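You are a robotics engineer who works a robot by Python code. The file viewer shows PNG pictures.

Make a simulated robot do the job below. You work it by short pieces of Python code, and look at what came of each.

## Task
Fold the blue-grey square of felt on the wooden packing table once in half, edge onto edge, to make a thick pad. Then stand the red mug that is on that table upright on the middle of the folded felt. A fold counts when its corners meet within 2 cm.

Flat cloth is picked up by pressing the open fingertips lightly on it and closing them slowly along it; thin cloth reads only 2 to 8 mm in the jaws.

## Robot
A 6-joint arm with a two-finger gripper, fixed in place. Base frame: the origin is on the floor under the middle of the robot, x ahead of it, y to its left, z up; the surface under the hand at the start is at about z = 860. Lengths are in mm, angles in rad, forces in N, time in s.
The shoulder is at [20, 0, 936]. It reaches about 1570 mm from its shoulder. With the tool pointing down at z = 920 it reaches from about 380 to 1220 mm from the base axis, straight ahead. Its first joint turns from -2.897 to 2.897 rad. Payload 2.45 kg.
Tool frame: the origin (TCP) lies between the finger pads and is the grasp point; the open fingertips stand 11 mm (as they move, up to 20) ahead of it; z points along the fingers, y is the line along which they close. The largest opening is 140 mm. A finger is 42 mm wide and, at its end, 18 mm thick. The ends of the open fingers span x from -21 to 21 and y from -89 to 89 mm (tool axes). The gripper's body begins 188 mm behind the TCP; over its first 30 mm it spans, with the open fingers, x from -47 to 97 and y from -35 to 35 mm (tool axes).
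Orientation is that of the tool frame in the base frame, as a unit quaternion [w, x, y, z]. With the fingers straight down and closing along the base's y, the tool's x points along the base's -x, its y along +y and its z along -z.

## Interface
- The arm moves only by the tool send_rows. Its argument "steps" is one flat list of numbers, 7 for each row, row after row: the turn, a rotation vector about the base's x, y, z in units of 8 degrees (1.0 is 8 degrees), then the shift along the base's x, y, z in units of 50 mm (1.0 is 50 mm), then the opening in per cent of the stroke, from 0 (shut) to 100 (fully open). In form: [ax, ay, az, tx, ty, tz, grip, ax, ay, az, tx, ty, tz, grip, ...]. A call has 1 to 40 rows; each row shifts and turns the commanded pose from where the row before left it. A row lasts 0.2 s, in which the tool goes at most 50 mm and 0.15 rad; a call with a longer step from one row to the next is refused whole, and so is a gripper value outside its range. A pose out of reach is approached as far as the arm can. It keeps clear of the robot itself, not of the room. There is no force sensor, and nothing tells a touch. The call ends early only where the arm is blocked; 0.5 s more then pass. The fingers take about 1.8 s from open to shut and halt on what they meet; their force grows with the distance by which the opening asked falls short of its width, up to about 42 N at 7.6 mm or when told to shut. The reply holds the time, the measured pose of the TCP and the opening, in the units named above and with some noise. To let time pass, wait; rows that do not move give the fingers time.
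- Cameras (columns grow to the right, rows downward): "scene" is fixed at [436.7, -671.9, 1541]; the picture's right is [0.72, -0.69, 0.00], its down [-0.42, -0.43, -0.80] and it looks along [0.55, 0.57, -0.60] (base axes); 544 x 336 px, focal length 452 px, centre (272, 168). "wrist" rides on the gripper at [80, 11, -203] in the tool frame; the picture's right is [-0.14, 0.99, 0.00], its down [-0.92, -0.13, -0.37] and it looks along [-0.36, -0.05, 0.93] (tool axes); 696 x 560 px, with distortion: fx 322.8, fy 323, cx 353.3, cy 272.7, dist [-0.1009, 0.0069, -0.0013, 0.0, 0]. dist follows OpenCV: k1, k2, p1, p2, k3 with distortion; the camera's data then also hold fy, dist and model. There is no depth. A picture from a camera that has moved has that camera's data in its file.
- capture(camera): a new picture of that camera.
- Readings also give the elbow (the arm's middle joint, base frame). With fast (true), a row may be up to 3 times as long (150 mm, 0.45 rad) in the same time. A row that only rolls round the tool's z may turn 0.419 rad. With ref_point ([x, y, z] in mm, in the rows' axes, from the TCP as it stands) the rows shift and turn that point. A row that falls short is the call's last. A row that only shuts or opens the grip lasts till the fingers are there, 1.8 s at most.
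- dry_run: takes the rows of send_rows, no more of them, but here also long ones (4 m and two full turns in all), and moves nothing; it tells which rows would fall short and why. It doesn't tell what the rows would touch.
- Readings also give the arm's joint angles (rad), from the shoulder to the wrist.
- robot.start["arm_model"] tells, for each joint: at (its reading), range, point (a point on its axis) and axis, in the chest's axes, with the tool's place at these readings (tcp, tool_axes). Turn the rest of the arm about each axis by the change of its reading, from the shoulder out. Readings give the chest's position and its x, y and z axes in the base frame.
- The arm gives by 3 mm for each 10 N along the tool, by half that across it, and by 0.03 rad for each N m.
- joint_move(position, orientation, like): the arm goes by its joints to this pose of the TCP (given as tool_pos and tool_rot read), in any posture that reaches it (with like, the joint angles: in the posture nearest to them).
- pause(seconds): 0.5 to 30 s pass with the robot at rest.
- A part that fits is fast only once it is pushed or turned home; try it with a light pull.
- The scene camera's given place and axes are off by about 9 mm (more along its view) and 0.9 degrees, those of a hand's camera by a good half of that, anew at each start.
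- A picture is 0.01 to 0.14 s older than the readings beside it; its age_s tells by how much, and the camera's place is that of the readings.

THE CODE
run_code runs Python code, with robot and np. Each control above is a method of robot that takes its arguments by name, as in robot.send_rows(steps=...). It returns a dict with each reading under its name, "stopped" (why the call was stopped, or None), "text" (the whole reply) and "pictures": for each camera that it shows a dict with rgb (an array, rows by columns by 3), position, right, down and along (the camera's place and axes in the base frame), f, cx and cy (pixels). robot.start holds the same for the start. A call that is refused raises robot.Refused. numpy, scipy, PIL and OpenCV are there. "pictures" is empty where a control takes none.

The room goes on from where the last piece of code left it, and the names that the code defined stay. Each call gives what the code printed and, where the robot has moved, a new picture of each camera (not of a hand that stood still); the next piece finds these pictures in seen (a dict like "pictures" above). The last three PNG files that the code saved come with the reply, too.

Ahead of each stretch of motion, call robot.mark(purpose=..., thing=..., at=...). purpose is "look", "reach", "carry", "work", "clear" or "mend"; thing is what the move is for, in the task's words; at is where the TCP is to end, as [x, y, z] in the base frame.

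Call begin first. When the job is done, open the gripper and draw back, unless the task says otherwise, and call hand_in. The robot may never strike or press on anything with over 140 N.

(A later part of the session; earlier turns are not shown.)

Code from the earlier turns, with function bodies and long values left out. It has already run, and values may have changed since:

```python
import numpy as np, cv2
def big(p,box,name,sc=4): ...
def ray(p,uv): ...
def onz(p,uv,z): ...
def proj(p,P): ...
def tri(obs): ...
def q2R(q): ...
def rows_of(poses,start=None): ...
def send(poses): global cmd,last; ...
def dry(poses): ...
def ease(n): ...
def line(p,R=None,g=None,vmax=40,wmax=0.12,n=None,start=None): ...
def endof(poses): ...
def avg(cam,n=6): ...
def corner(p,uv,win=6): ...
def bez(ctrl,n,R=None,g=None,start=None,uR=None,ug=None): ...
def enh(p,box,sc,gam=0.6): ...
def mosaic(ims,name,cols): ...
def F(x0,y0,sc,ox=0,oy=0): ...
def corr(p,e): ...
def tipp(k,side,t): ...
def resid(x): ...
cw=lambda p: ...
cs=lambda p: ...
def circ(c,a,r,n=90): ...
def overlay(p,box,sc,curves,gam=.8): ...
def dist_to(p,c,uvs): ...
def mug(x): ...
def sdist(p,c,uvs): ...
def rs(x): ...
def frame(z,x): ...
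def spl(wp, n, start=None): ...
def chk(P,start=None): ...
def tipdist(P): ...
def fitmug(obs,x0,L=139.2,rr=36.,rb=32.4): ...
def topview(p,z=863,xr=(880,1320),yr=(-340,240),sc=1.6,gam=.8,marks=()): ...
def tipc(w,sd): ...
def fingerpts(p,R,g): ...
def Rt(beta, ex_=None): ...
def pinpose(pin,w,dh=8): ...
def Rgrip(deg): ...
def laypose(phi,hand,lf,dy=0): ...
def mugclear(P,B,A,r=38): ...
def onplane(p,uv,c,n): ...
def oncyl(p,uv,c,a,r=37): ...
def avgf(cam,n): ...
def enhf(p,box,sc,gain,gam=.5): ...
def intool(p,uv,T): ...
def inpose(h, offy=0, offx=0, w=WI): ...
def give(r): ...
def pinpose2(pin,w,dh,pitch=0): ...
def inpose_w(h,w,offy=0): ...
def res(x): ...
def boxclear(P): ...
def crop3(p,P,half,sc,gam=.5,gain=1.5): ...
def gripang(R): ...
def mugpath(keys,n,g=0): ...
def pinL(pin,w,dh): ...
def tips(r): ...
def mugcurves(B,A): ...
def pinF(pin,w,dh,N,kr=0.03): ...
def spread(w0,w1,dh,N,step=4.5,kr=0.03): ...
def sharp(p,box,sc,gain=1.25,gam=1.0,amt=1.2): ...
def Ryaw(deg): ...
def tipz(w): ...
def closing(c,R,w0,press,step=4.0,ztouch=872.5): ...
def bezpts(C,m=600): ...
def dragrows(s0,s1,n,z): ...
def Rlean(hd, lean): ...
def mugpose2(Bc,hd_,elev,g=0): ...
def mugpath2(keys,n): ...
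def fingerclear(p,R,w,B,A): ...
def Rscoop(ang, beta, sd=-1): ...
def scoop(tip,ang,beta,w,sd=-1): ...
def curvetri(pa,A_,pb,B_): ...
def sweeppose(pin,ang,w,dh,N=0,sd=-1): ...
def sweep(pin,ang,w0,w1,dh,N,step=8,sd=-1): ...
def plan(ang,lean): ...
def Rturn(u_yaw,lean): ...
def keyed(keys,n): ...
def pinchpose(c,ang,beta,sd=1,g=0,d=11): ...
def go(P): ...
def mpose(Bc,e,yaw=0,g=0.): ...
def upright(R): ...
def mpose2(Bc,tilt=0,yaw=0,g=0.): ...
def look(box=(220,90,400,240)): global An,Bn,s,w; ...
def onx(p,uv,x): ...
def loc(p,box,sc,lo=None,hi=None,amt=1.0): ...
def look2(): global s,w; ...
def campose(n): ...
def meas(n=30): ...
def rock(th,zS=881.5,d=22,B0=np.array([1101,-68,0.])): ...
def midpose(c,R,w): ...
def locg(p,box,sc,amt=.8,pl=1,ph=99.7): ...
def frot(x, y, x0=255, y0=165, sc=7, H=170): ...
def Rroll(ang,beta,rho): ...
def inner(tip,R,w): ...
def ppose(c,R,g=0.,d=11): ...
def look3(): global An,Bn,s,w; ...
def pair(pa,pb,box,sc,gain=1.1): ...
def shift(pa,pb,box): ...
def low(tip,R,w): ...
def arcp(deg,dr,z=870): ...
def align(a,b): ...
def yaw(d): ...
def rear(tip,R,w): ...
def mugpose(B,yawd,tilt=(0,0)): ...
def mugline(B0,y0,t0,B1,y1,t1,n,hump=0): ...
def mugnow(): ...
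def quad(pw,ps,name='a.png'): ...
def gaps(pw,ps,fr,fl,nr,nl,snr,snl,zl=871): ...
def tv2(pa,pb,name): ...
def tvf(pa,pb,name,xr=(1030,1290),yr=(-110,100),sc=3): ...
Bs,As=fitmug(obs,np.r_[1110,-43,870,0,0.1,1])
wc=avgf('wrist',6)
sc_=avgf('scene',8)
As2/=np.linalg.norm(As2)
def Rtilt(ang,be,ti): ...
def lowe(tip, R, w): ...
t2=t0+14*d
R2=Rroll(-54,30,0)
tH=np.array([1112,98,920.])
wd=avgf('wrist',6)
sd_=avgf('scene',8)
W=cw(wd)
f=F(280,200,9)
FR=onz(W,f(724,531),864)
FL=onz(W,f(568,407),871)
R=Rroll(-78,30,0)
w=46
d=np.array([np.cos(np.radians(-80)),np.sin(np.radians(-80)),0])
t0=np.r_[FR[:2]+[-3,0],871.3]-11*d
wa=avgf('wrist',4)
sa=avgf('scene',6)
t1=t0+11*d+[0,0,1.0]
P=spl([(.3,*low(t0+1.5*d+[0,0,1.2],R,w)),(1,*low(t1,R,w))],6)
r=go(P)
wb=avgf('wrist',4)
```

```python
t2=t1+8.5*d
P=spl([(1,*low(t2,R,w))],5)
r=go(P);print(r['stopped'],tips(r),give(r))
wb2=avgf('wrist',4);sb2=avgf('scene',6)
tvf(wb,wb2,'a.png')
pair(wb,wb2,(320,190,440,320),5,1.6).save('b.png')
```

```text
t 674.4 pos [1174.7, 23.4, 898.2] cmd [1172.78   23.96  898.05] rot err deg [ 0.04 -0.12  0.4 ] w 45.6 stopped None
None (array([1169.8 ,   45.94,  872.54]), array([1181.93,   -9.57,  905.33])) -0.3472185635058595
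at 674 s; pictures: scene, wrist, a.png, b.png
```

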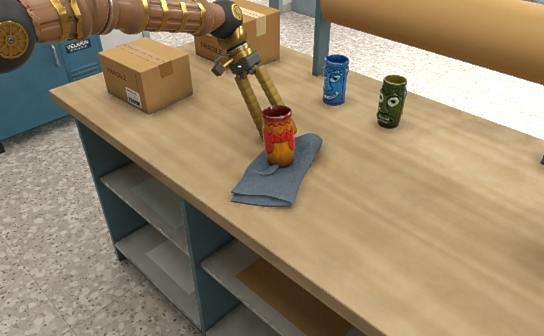

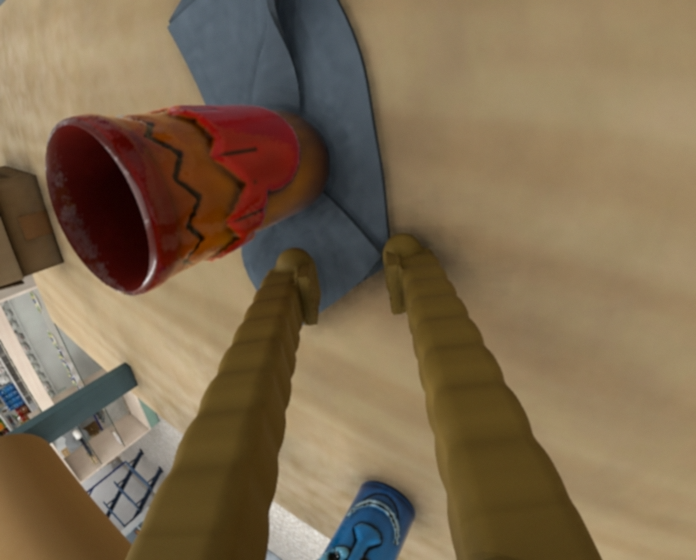

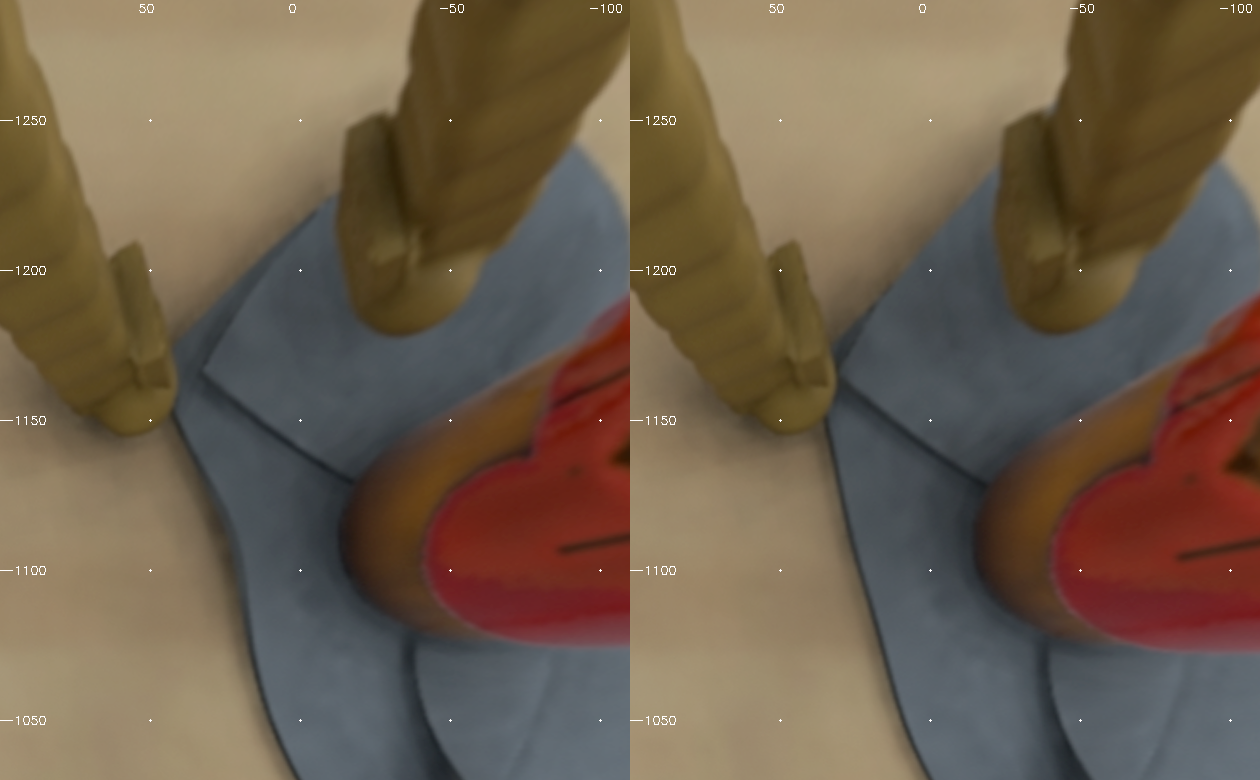

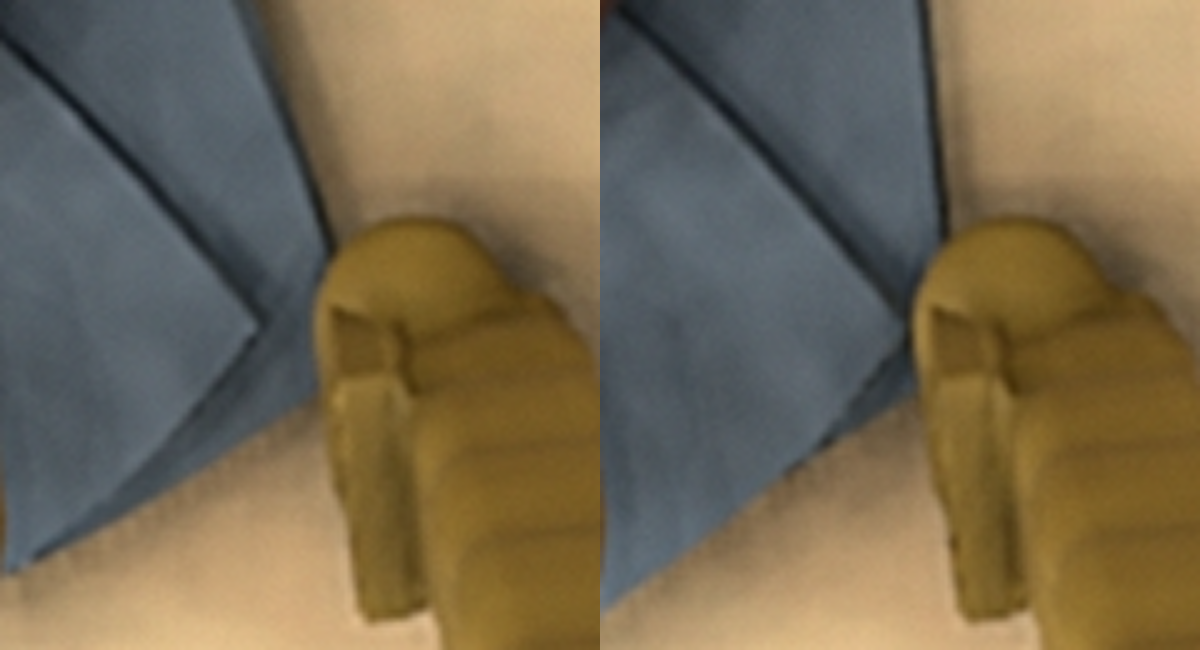

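```python
R2=Rroll(-66,30,0);tH=np.array([1112,88,922.])
robot.mark(purpose='clear',thing='lower far corner of the felt',at=list(map(float,low(tH,R2,46)[0])))
P=spl([(.35,*low(t2+[0,2,12],R,w)),(1,*low(tH,R2,46))],10);chk(P)
print(min(min(c[0] for c in fingerclear(p,R_,g*1.4,Bs,As2)) for p,R_,g in P))
r=go(P);print(r['stopped'],tips(r))
we=avgf('wrist',6);se=avgf('scene',8)
print(shift(sa,se,(264,112,288,135)))
tvf(wd,we,'a.png',xr=(980,1290))
loc(we,(290,210,390,310),9).save('b.png')
```

```text
rows 10 max mm 16.7 max rad 0.048
9.1
t 676.9 pos [1120.6, 68.0, 944.4] cmd [1121.45   66.77  947.75] rot err deg [-0.21 -0.08  0.39] w 45.6 stopped None
None (array([1111.12,   88.91,  918.65]), array([1134.52,   37.29,  951.67]))
(array([0.06, 0.01], dtype=float32), 0.9897293638395386)
at 677 s; pictures: scene, wrist, a.png, b.png
```

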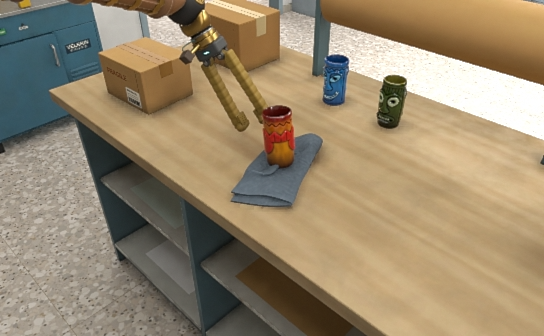

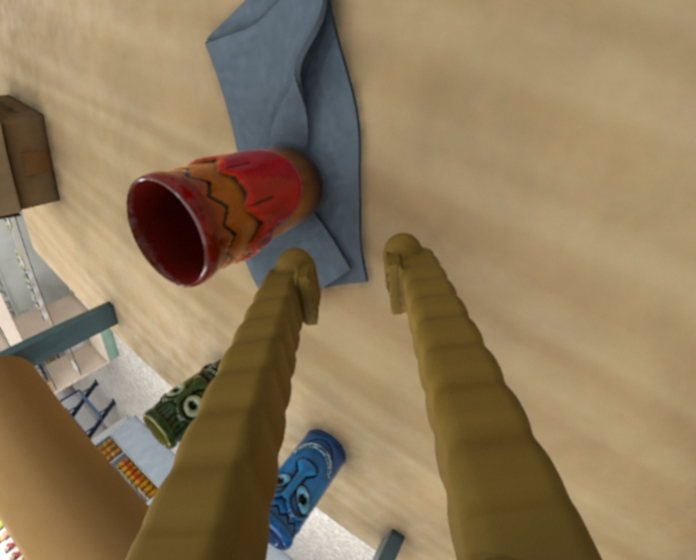

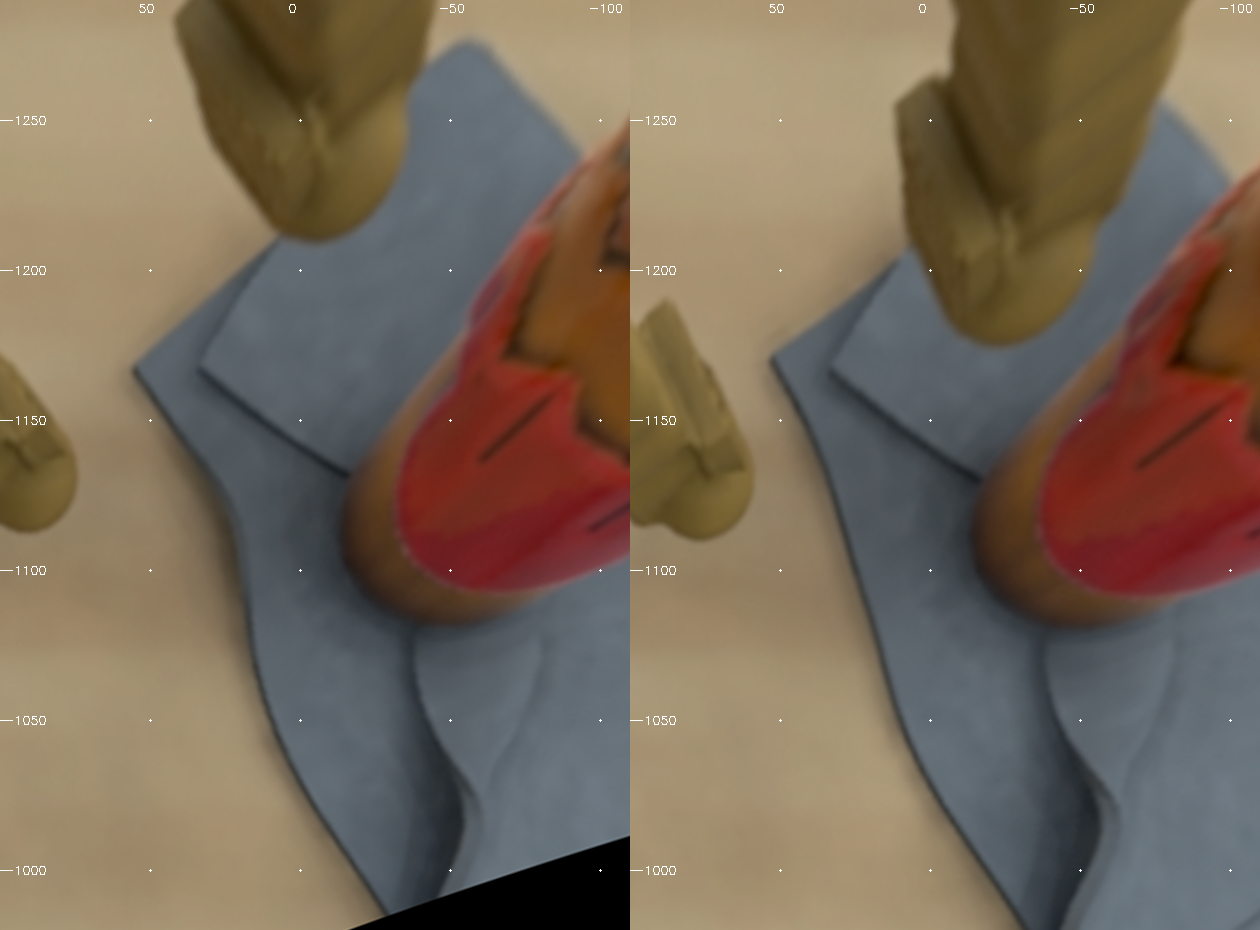

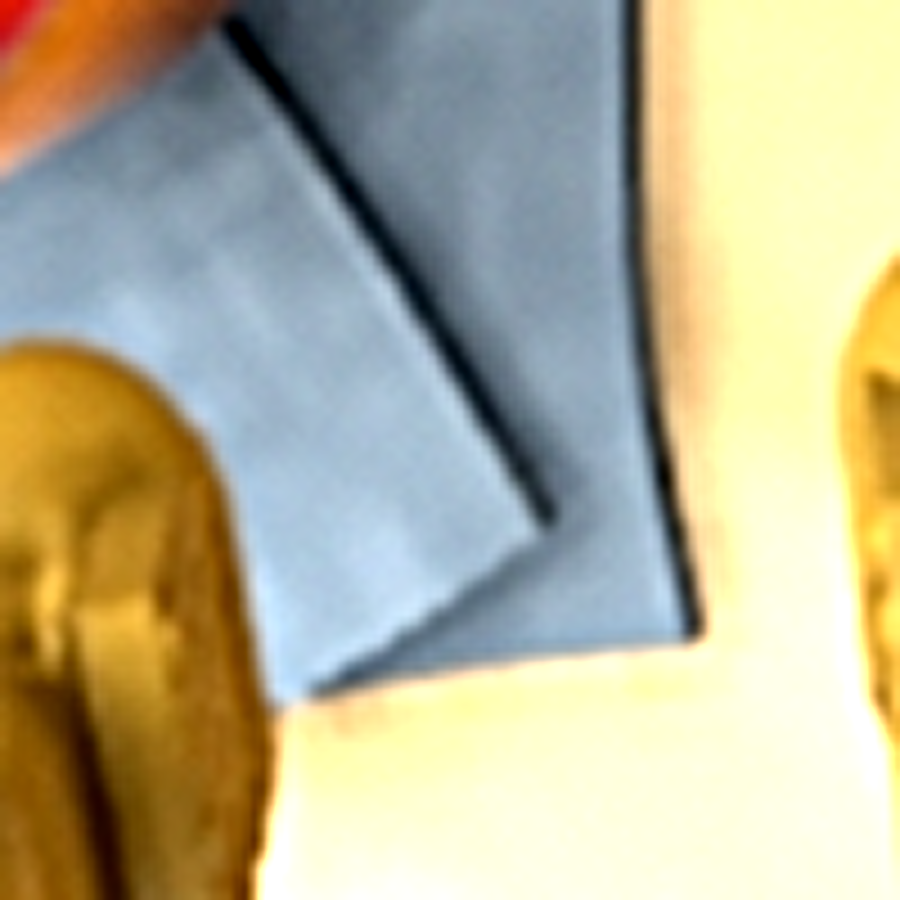

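```python
W=cw(we);f=F(290,210,9)
FR=onz(W,f(698,636),864);FL=onz(W,f(550,526),871);print(FR.round(1),FL.round(1),(FR-FL).round(1),np.linalg.norm(FR-FL))
loc(sd_,(280,120,340,180),14).save('a.png')
loc(wc,(220,170,370,300),6).save('b.png')
loc(sc_,(280,120,340,180),14).save('c.png')
```

```text
[1172.4   52.3  864. ] [1164.2   35.5  871. ] [ 8.3 16.8 -7. ] 19.955759121860016
at 677 s; pictures: a.png, b.png, c.png
```

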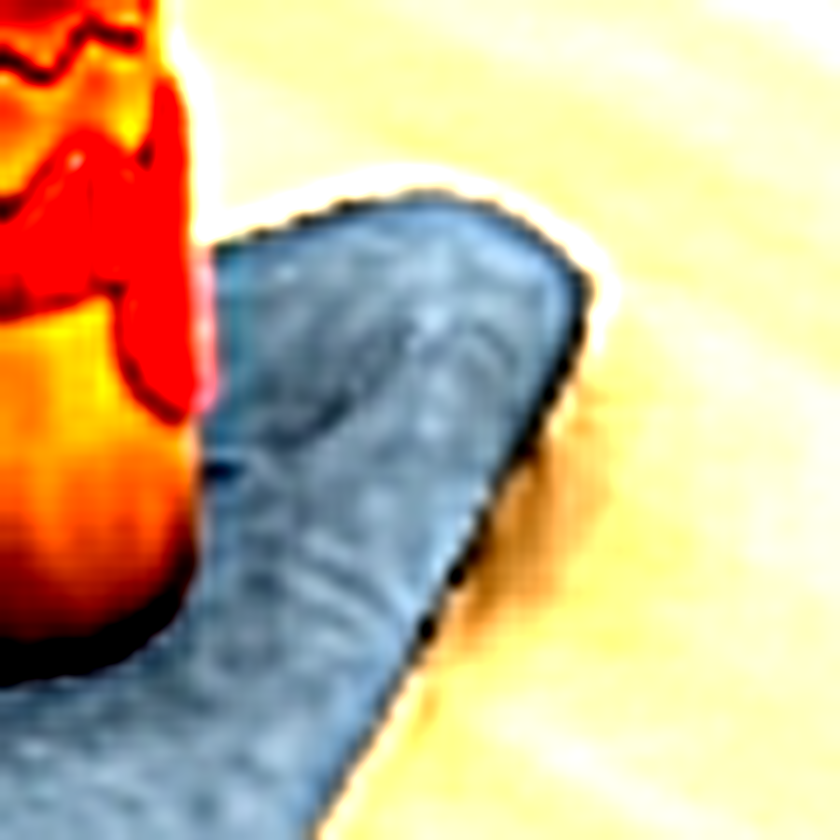

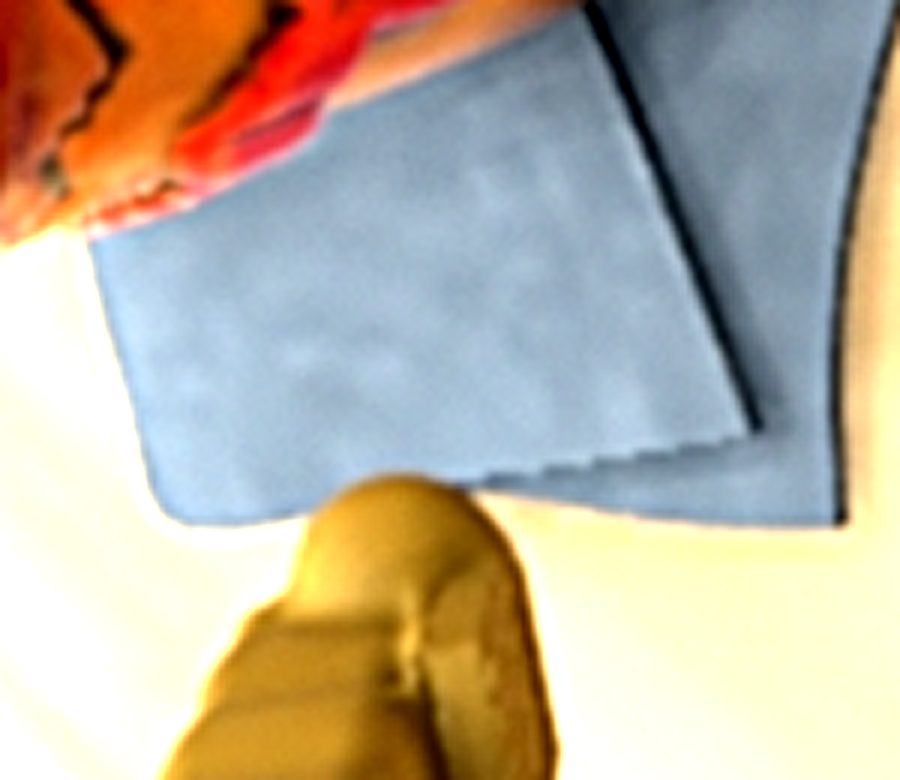

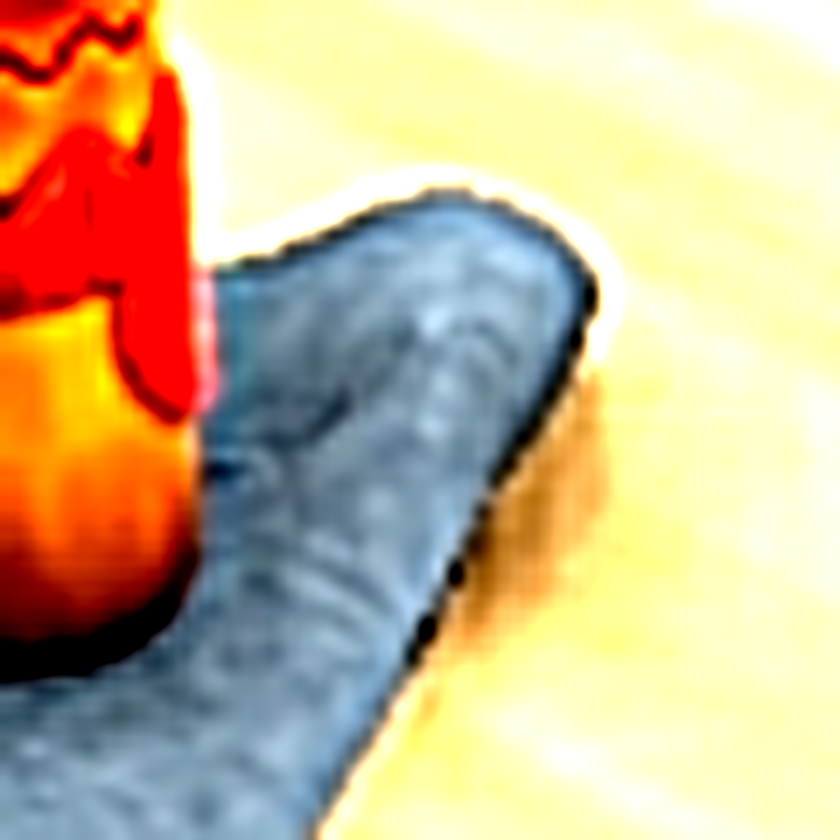

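```python
f1=F(280,120,14);f2=F(220,170,6)
curvetri(cs(sc_),[f1(*uv) for uv in [(215,268),(280,252),(340,226),(400,200),(450,190),(510,208),(560,240),(596,290)]],cw(wc),[f2(*uv) for uv in [(762,432),(620,458),(480,485),(400,497),(310,514),(220,526),(180,520),(158,495)]])
S=cs(se)
for z in (872,878,884): print(z,[onz(S,f1(*uv),z).round().tolist() for uv in [(210,470),(290,440),(350,405),(410,335)]])
print([onz(S,f1(*uv),872).round().tolist() for uv in [(580,340),(500,470),(420,640),(320,820)]])
```

```text
[1215.5   -0.8  870.4] 0.1 2.1
[1224.   -10.1  874.5] 0.1 3.0
[1231.7  -18.4  880.5] 0.1 3.8
[1238.8  -27.3  887.3] 0.0 4.6
[1244.7  -34.7  890.1] 0.0 5.3
[1249.8  -45.6  888.5] 0.0 6.6
[1262.2  -48.6  876.9] 0.1 5.9
[1272.6  -50.3  861. ] 0.0 4.9
872 [[1162.0, -48.0, 872.0], [1180.0, -52.0, 872.0], [1197.0, -52.0, 872.0], [1222.0, -45.0, 872.0]]
878 [[1156.0, -53.0, 878.0], [1174.0, -57.0, 878.0], [1190.0, -58.0, 878.0], [1215.0, -50.0, 878.0]]
884 [[1150.0, -59.0, 884.0], [1167.0, -63.0, 884.0], [1183.0, -63.0, 884.0], [1208.0, -56.0, 884.0]]
[[1244.0, -69.0, 872.0], [1200.0, -86.0, 872.0], [1149.0, -110.0, 872.0], [1098.0, -132.0, 872.0]]
at 677 s; pictures: none, as the robot has not moved
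```

```python
Rc=q2R(last['tool_rot']);pc=np.array(last['tool_pos']);W=cw(we);camT=Rc.inv().apply(W['position']-pc)
def vis(p,R_,X):
    C=p+R_.apply(camT);Xc=pc+Rc.apply(R_.inv().apply(X-p));uv=proj(W,Xc)[0].round()
    L=C+(X-C)*np.linspace(0,1,100)[:,None];h=(L-Bs)@As2;rad=np.linalg.norm(L-Bs-h[:,None]*As2,axis=1)
    m=(h>0)&(h<140);return uv.tolist(),round(float((rad[m]-39).min()))
for ang,be in[(-52,30),(-62,30),(-72,30),(-52,40)]:
    R_=Rroll(ang,be,0)
    for t in([1226,-38,881],[1217,-25,881]):
        q=low(t,R_,46);print(ang,be,fingerclear(*q[:2],46,Bs,As2),vis(q[0],R_,FL),vis(q[0],R_,FR))
```

```text
-52 30 [(np.float64(49.8), 161), (np.float64(26.5), 145)] ([559.0, 263.0], -9) ([570.0, 286.0], -3)
-52 30 [(np.float64(42.1), 158), (np.float64(26.3), 142)] ([530.0, 260.0], -3) ([542.0, 282.0], 2)
-62 30 [(np.float64(51.4), 157), (np.float64(37.6), 141)] ([557.0, 235.0], 5) ([575.0, 257.0], 10)
-62 30 [(np.float64(43.6), 150), (np.float64(35.9), 97)] ([527.0, 237.0], 11) ([546.0, 259.0], 17)
-72 30 [(np.float64(53.2), 153), (np.float64(46.3), 96)] ([550.0, 207.0], 19) ([574.0, 227.0], 24)
-72 30 [(np.float64(45.0), 146), (np.float64(42.2), 61)] ([520.0, 215.0], 24) ([544.0, 234.0], 31)
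-52 40 [(np.float64(35.3), 157), (np.float64(26.7), 100)] ([560.0, 274.0], 2) ([575.0, 299.0], 6)
-52 40 [(np.float64(31.0), 151), (np.float64(27.2), 97)] ([530.0, 269.0], 12) ([545.0, 293.0], 16)
at 677 s; pictures: none, as the robot has not moved
```

```python
R=Rroll(-64,30,0);w=46
t0=np.array([1227,-38,881.5]);d=np.array([np.cos(np.radians(118)),np.sin(np.radians(118)),0])
robot.mark(purpose='work',thing='top layer of the felt',at=list(map(float,low(t0+16*d,R,w)[0])))
P=spl([(.42,*low([1200,45,924],R,w)),(.76,*low(t0+[0,2,28],R,w)),(1,*low(t0,R,w))],16);chk(P)
print(min(min(c[0] for c in fingerclear(p,R_,g*1.4,Bs,As2)) for p,R_,g in P))
r=go(P);print(r['stopped'],tips(r),give(r))
wa=avgf('wrist',4);sa=avgf('scene',6)
P=spl([(1,*low(t0+9*d,R,w))],5)
r=go(P);print(r['stopped'],tips(r),give(r))
wb=avgf('wrist',4);sb=avgf('scene',6)
tvf(wa,wb,'a.png')
pair(sa,sb,(265,100,345,180),8).save('c.png')
```

```text
rows 16 max mm 20.6 max rad 0.008
17.0
t 680.5 pos [1239.4, -58.2, 906.2] cmd [1237.19  -58.89  907.25] rot err deg [0.   0.05 0.08] w 45.6 stopped None
None (array([1229.24,  -37.49,  880.55]), array([1254.24,  -88.52,  913.32])) -1.0878764890866681
t 681.8 pos [1233.9, -49.5, 906.6] cmd [1232.96  -50.94  907.25] rot err deg [-0.21 -0.    0.06] w 45.6 stopped None
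None (array([1223.77,  -28.88,  880.86]), array([1248.73,  -79.79,  913.85])) -0.12345029408749214
at 682 s; pictures: scene, wrist, a.png, c.png
```

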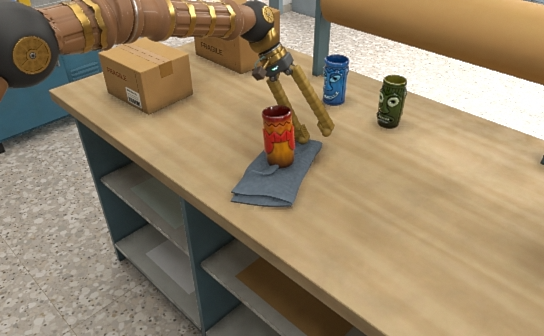

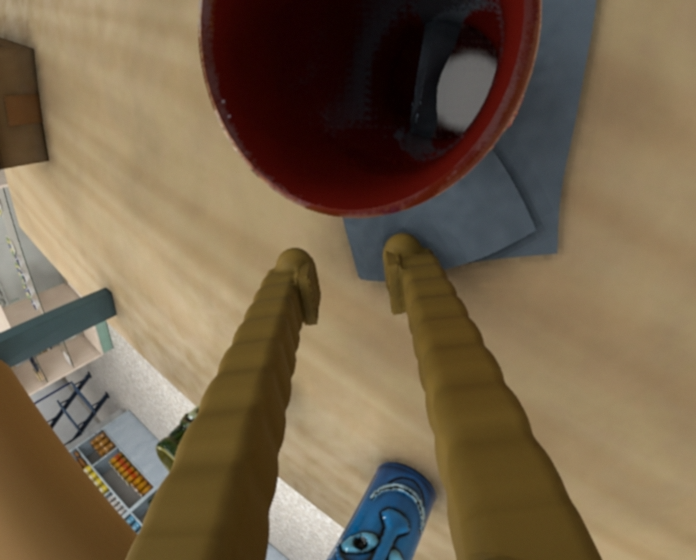

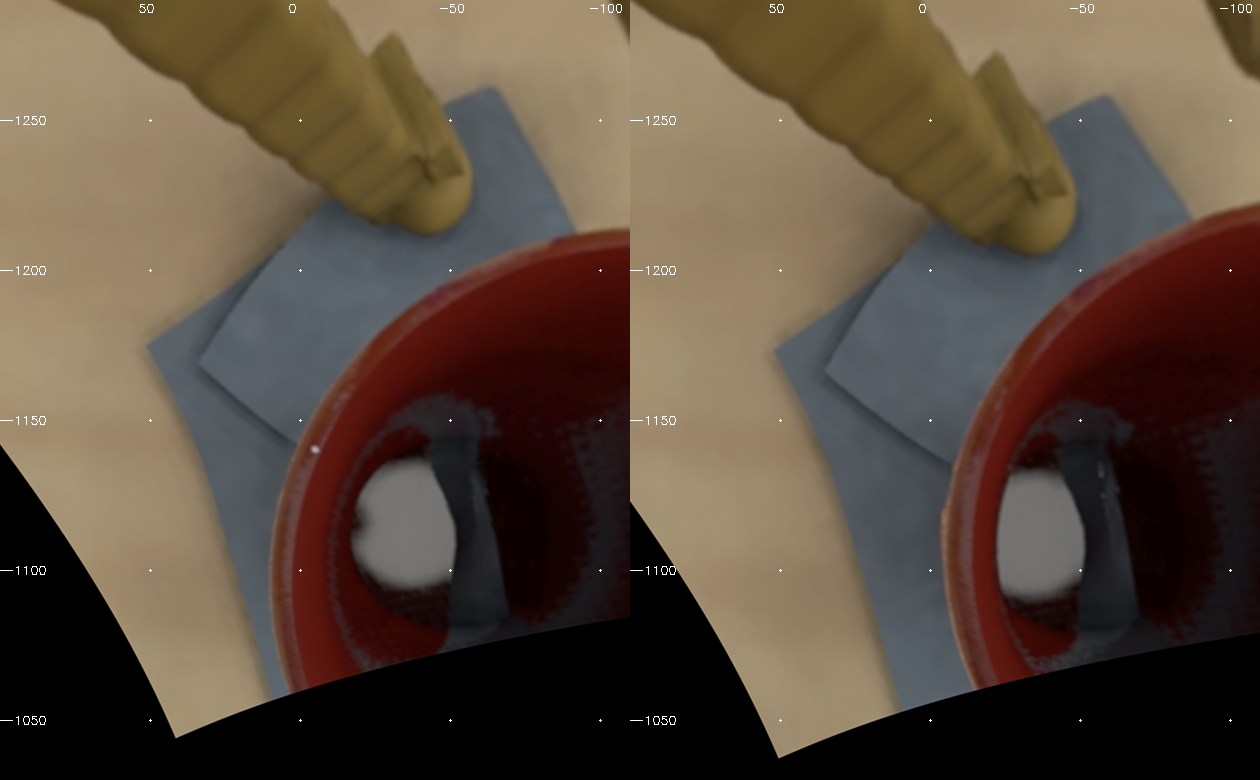

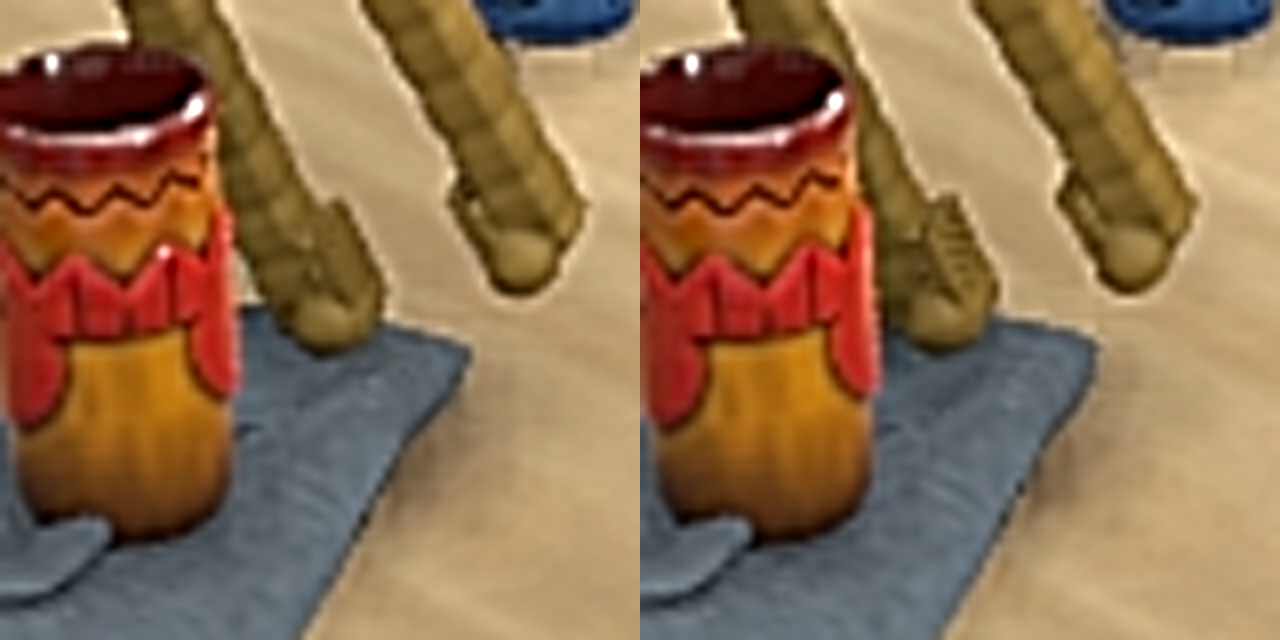

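```python
t1=t0+9*d;d2=np.array([np.cos(np.radians(128)),np.sin(np.radians(128)),0]);t2=t1+16*d2+[0,0,-1.5]
print(fingerclear(*low(t2,R,w)[:2],w,Bs,As2))
P=spl([(1,*low(t2,R,w))],6)
r=go(P);print(r['stopped'],tips(r),give(r))
wb2=avgf('wrist',4);sb2=avgf('scene',6)
tvf(wb,wb2,'a.png')
pair(sb,sb2,(265,100,345,180),8).save('c.png')
```

```text
[(np.float64(40.8), 150), (np.float64(37.6), 83)]
t 683.3 pos [1222.5, -38.3, 905.5] cmd [1223.11  -38.33  905.75] rot err deg [-0.21 -0.    0.06] w 45.6 stopped None
None (array([1212.37,  -17.68,  879.76]), array([1237.33,  -68.59,  912.75])) -0.07025874247106054
at 683 s; pictures: scene, wrist, a.png, c.png
```

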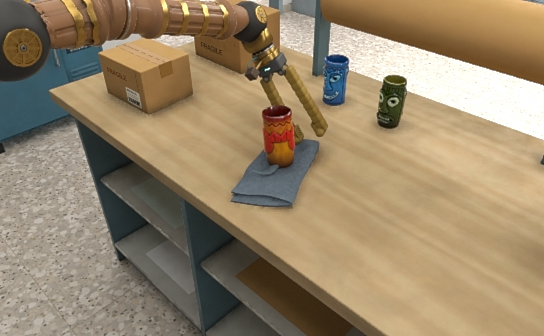

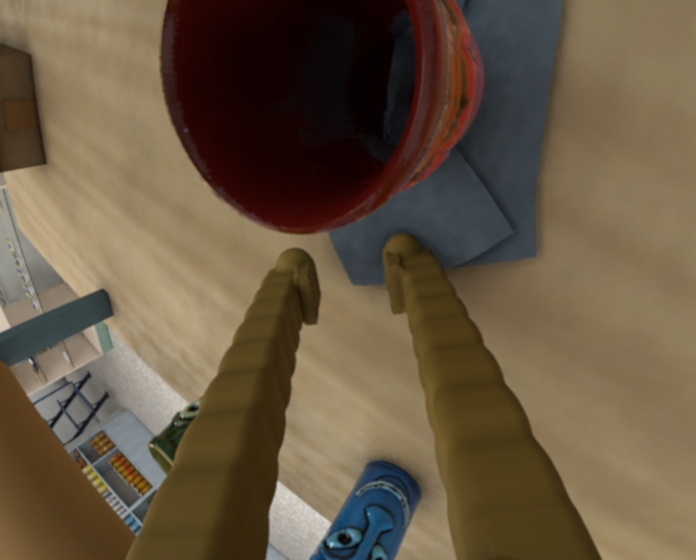

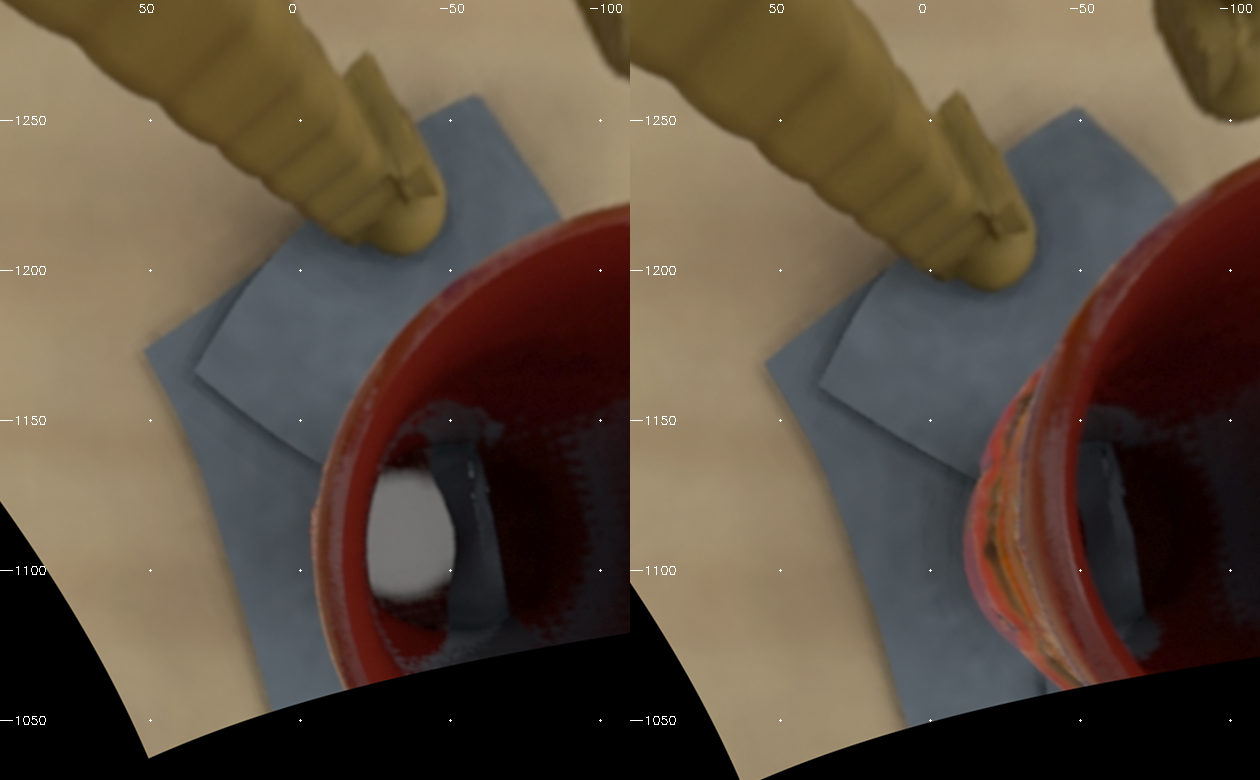

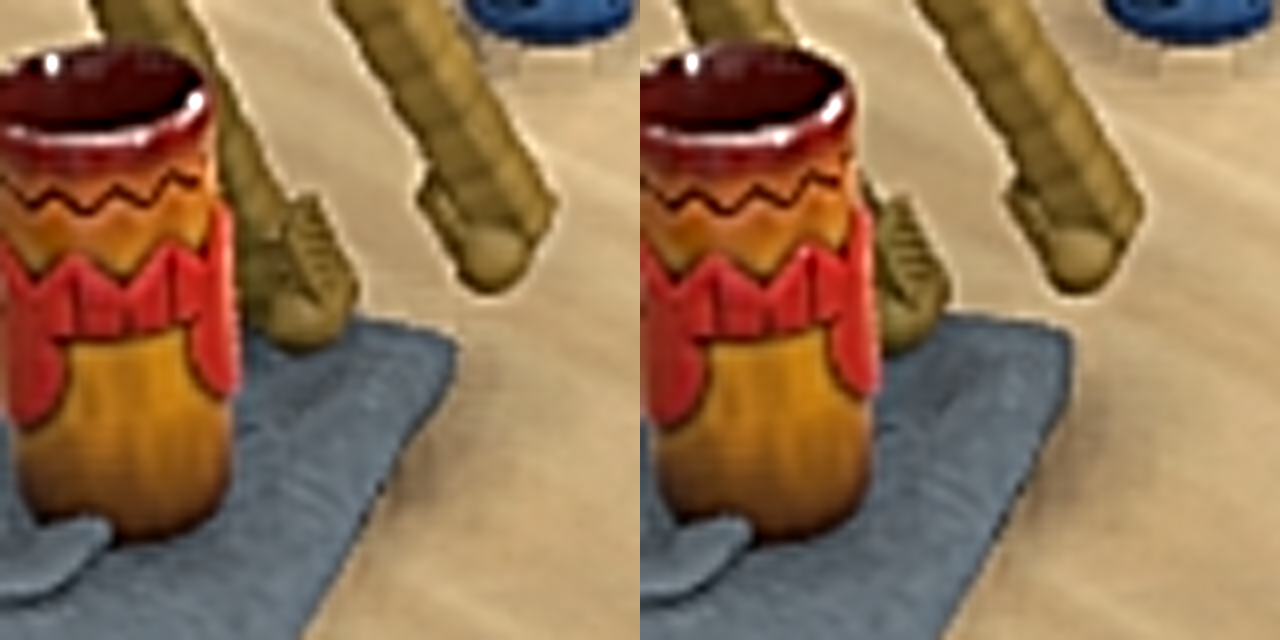

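```python
R=Rroll(-66,30,0);t0=np.array([1167,3,877.])
print(fingerclear(*low(t0,R,w)[:2],w,Bs,As2))
robot.mark(purpose='work',thing='top layer of the felt',at=list(map(float,low(t0+[10,4,0],R,w)[0])))
P=spl([(.4,*low(t2+[-3,2,20],R,w)),(1,*low(t0+[8,-2,22],R,w))],8);chk(P)
print(min(min(c[0] for c in fingerclear(p,R_,g*1.4,Bs,As2)) for p,R_,g in P))
r=go(P);print(r['stopped'],tips(r),give(r))
wa=avgf('wrist',4);sa=avgf('scene',6)
tvf(we,wa,'a.png')
pair(se,sa,(225,100,335,210),6).save('c.png')
```

```text
[(np.float64(4.9), 102), (np.float64(13.6), 14)]
rows 8 max mm 11.4 max rad 0.016
11.2
t 685.4 pos [1184.4, -19.2, 924.3] cmd [1184.45  -20.23  924.75] rot err deg [-0.12  0.02  0.25] w 45.6 stopped None
None (array([1174.92,    1.77,  898.6 ]), array([1198.27,  -49.96,  931.5 ])) 0.08898838625123645
at 685 s; pictures: scene, wrist, a.png, c.png
```

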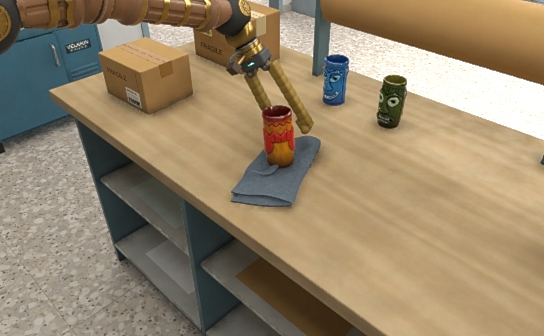

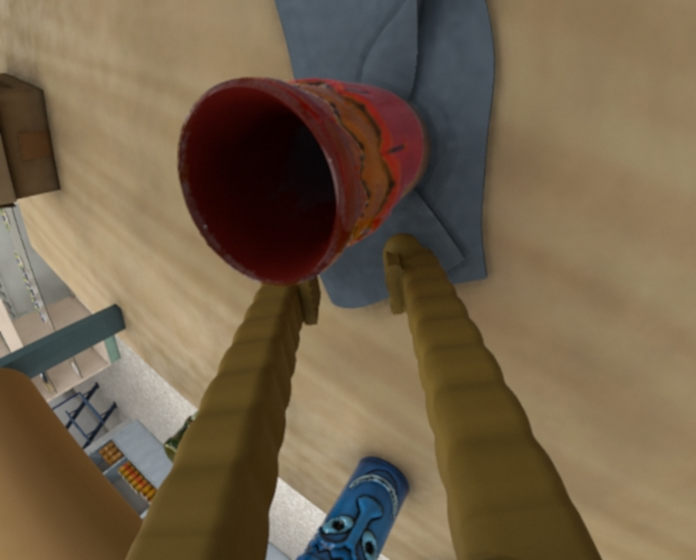

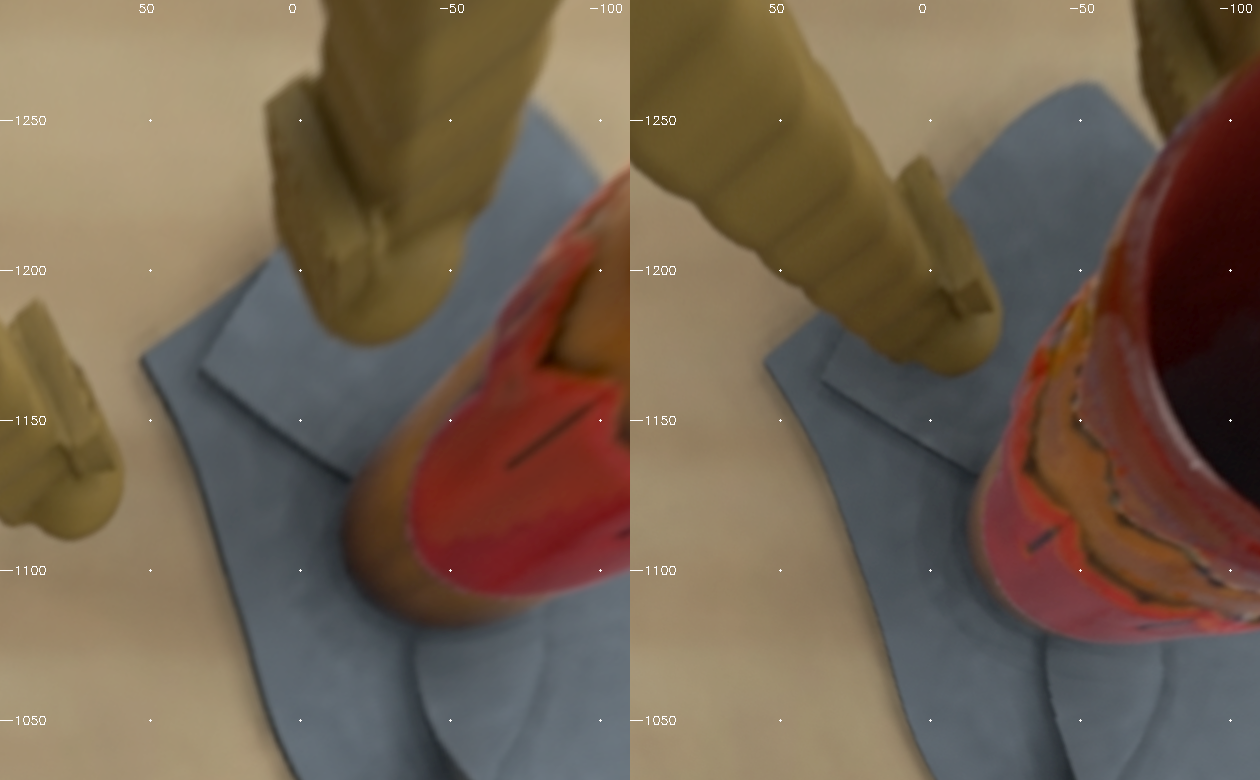

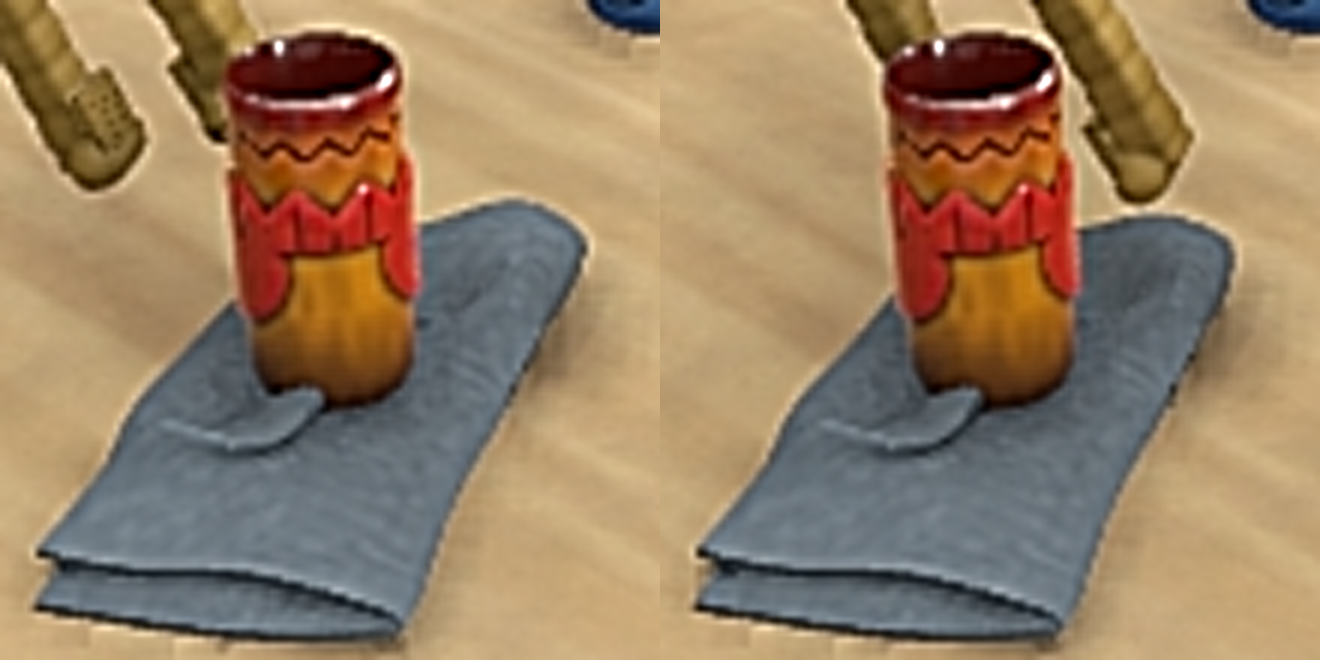

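```python
t0=np.array([1168.5,7,876.8]);d=np.array([np.cos(np.radians(28)),np.sin(np.radians(28)),0])
print(fingerclear(*low(t0,R,w)[:2],w,Bs,As2))
P=spl([(1,*low(t0,R,w))],6)
r=go(P);print(r['stopped'],tips(r),give(r))
wb=avgf('wrist',4);sb=avgf('scene',6)
P=spl([(1,*low(t0+7*d+[0,0,-.4],R,w))],5)
r=go(P);print(r['stopped'],tips(r),give(r))
wb2=avgf('wrist',4);sb2=avgf('scene',6)
print(shift(sa,sb,(264,112,288,135)),shift(sb,sb2,(264,112,288,135)))
tvf(wb,wb2,'a.png')
pair(wb,wb2,(400,170,520,310),5,1.8).save('b.png')
```

```text
[(np.float64(7.6), 97), (np.float64(17.5), 10)]
t 686.9 pos [1178.7, -14.3, 902.7] cmd [1177.95  -14.23  902.55] rot err deg [-0.23 -0.    0.25] w 45.6 stopped None
None (array([1169.23,    6.62,  876.95]), array([1192.56,  -45.05,  909.96])) -0.05654103041172742
t 688.1 pos [1184.2, -9.5, 903.6] cmd [1184.13  -10.94  902.15] rot err deg [-0.25  0.1   0.22] w 45.6 stopped None
None (array([1174.69,   11.41,  877.86]), array([1198.06,  -40.25,  910.85])) 1.8991276662873504
(array([ 0.  , -0.01], dtype=float32), 0.9986918365282903) (array([-1.45, -0.28], dtype=float32), 0.897903034193078)
at 688 s; pictures: scene, wrist, a.png, b.png
```

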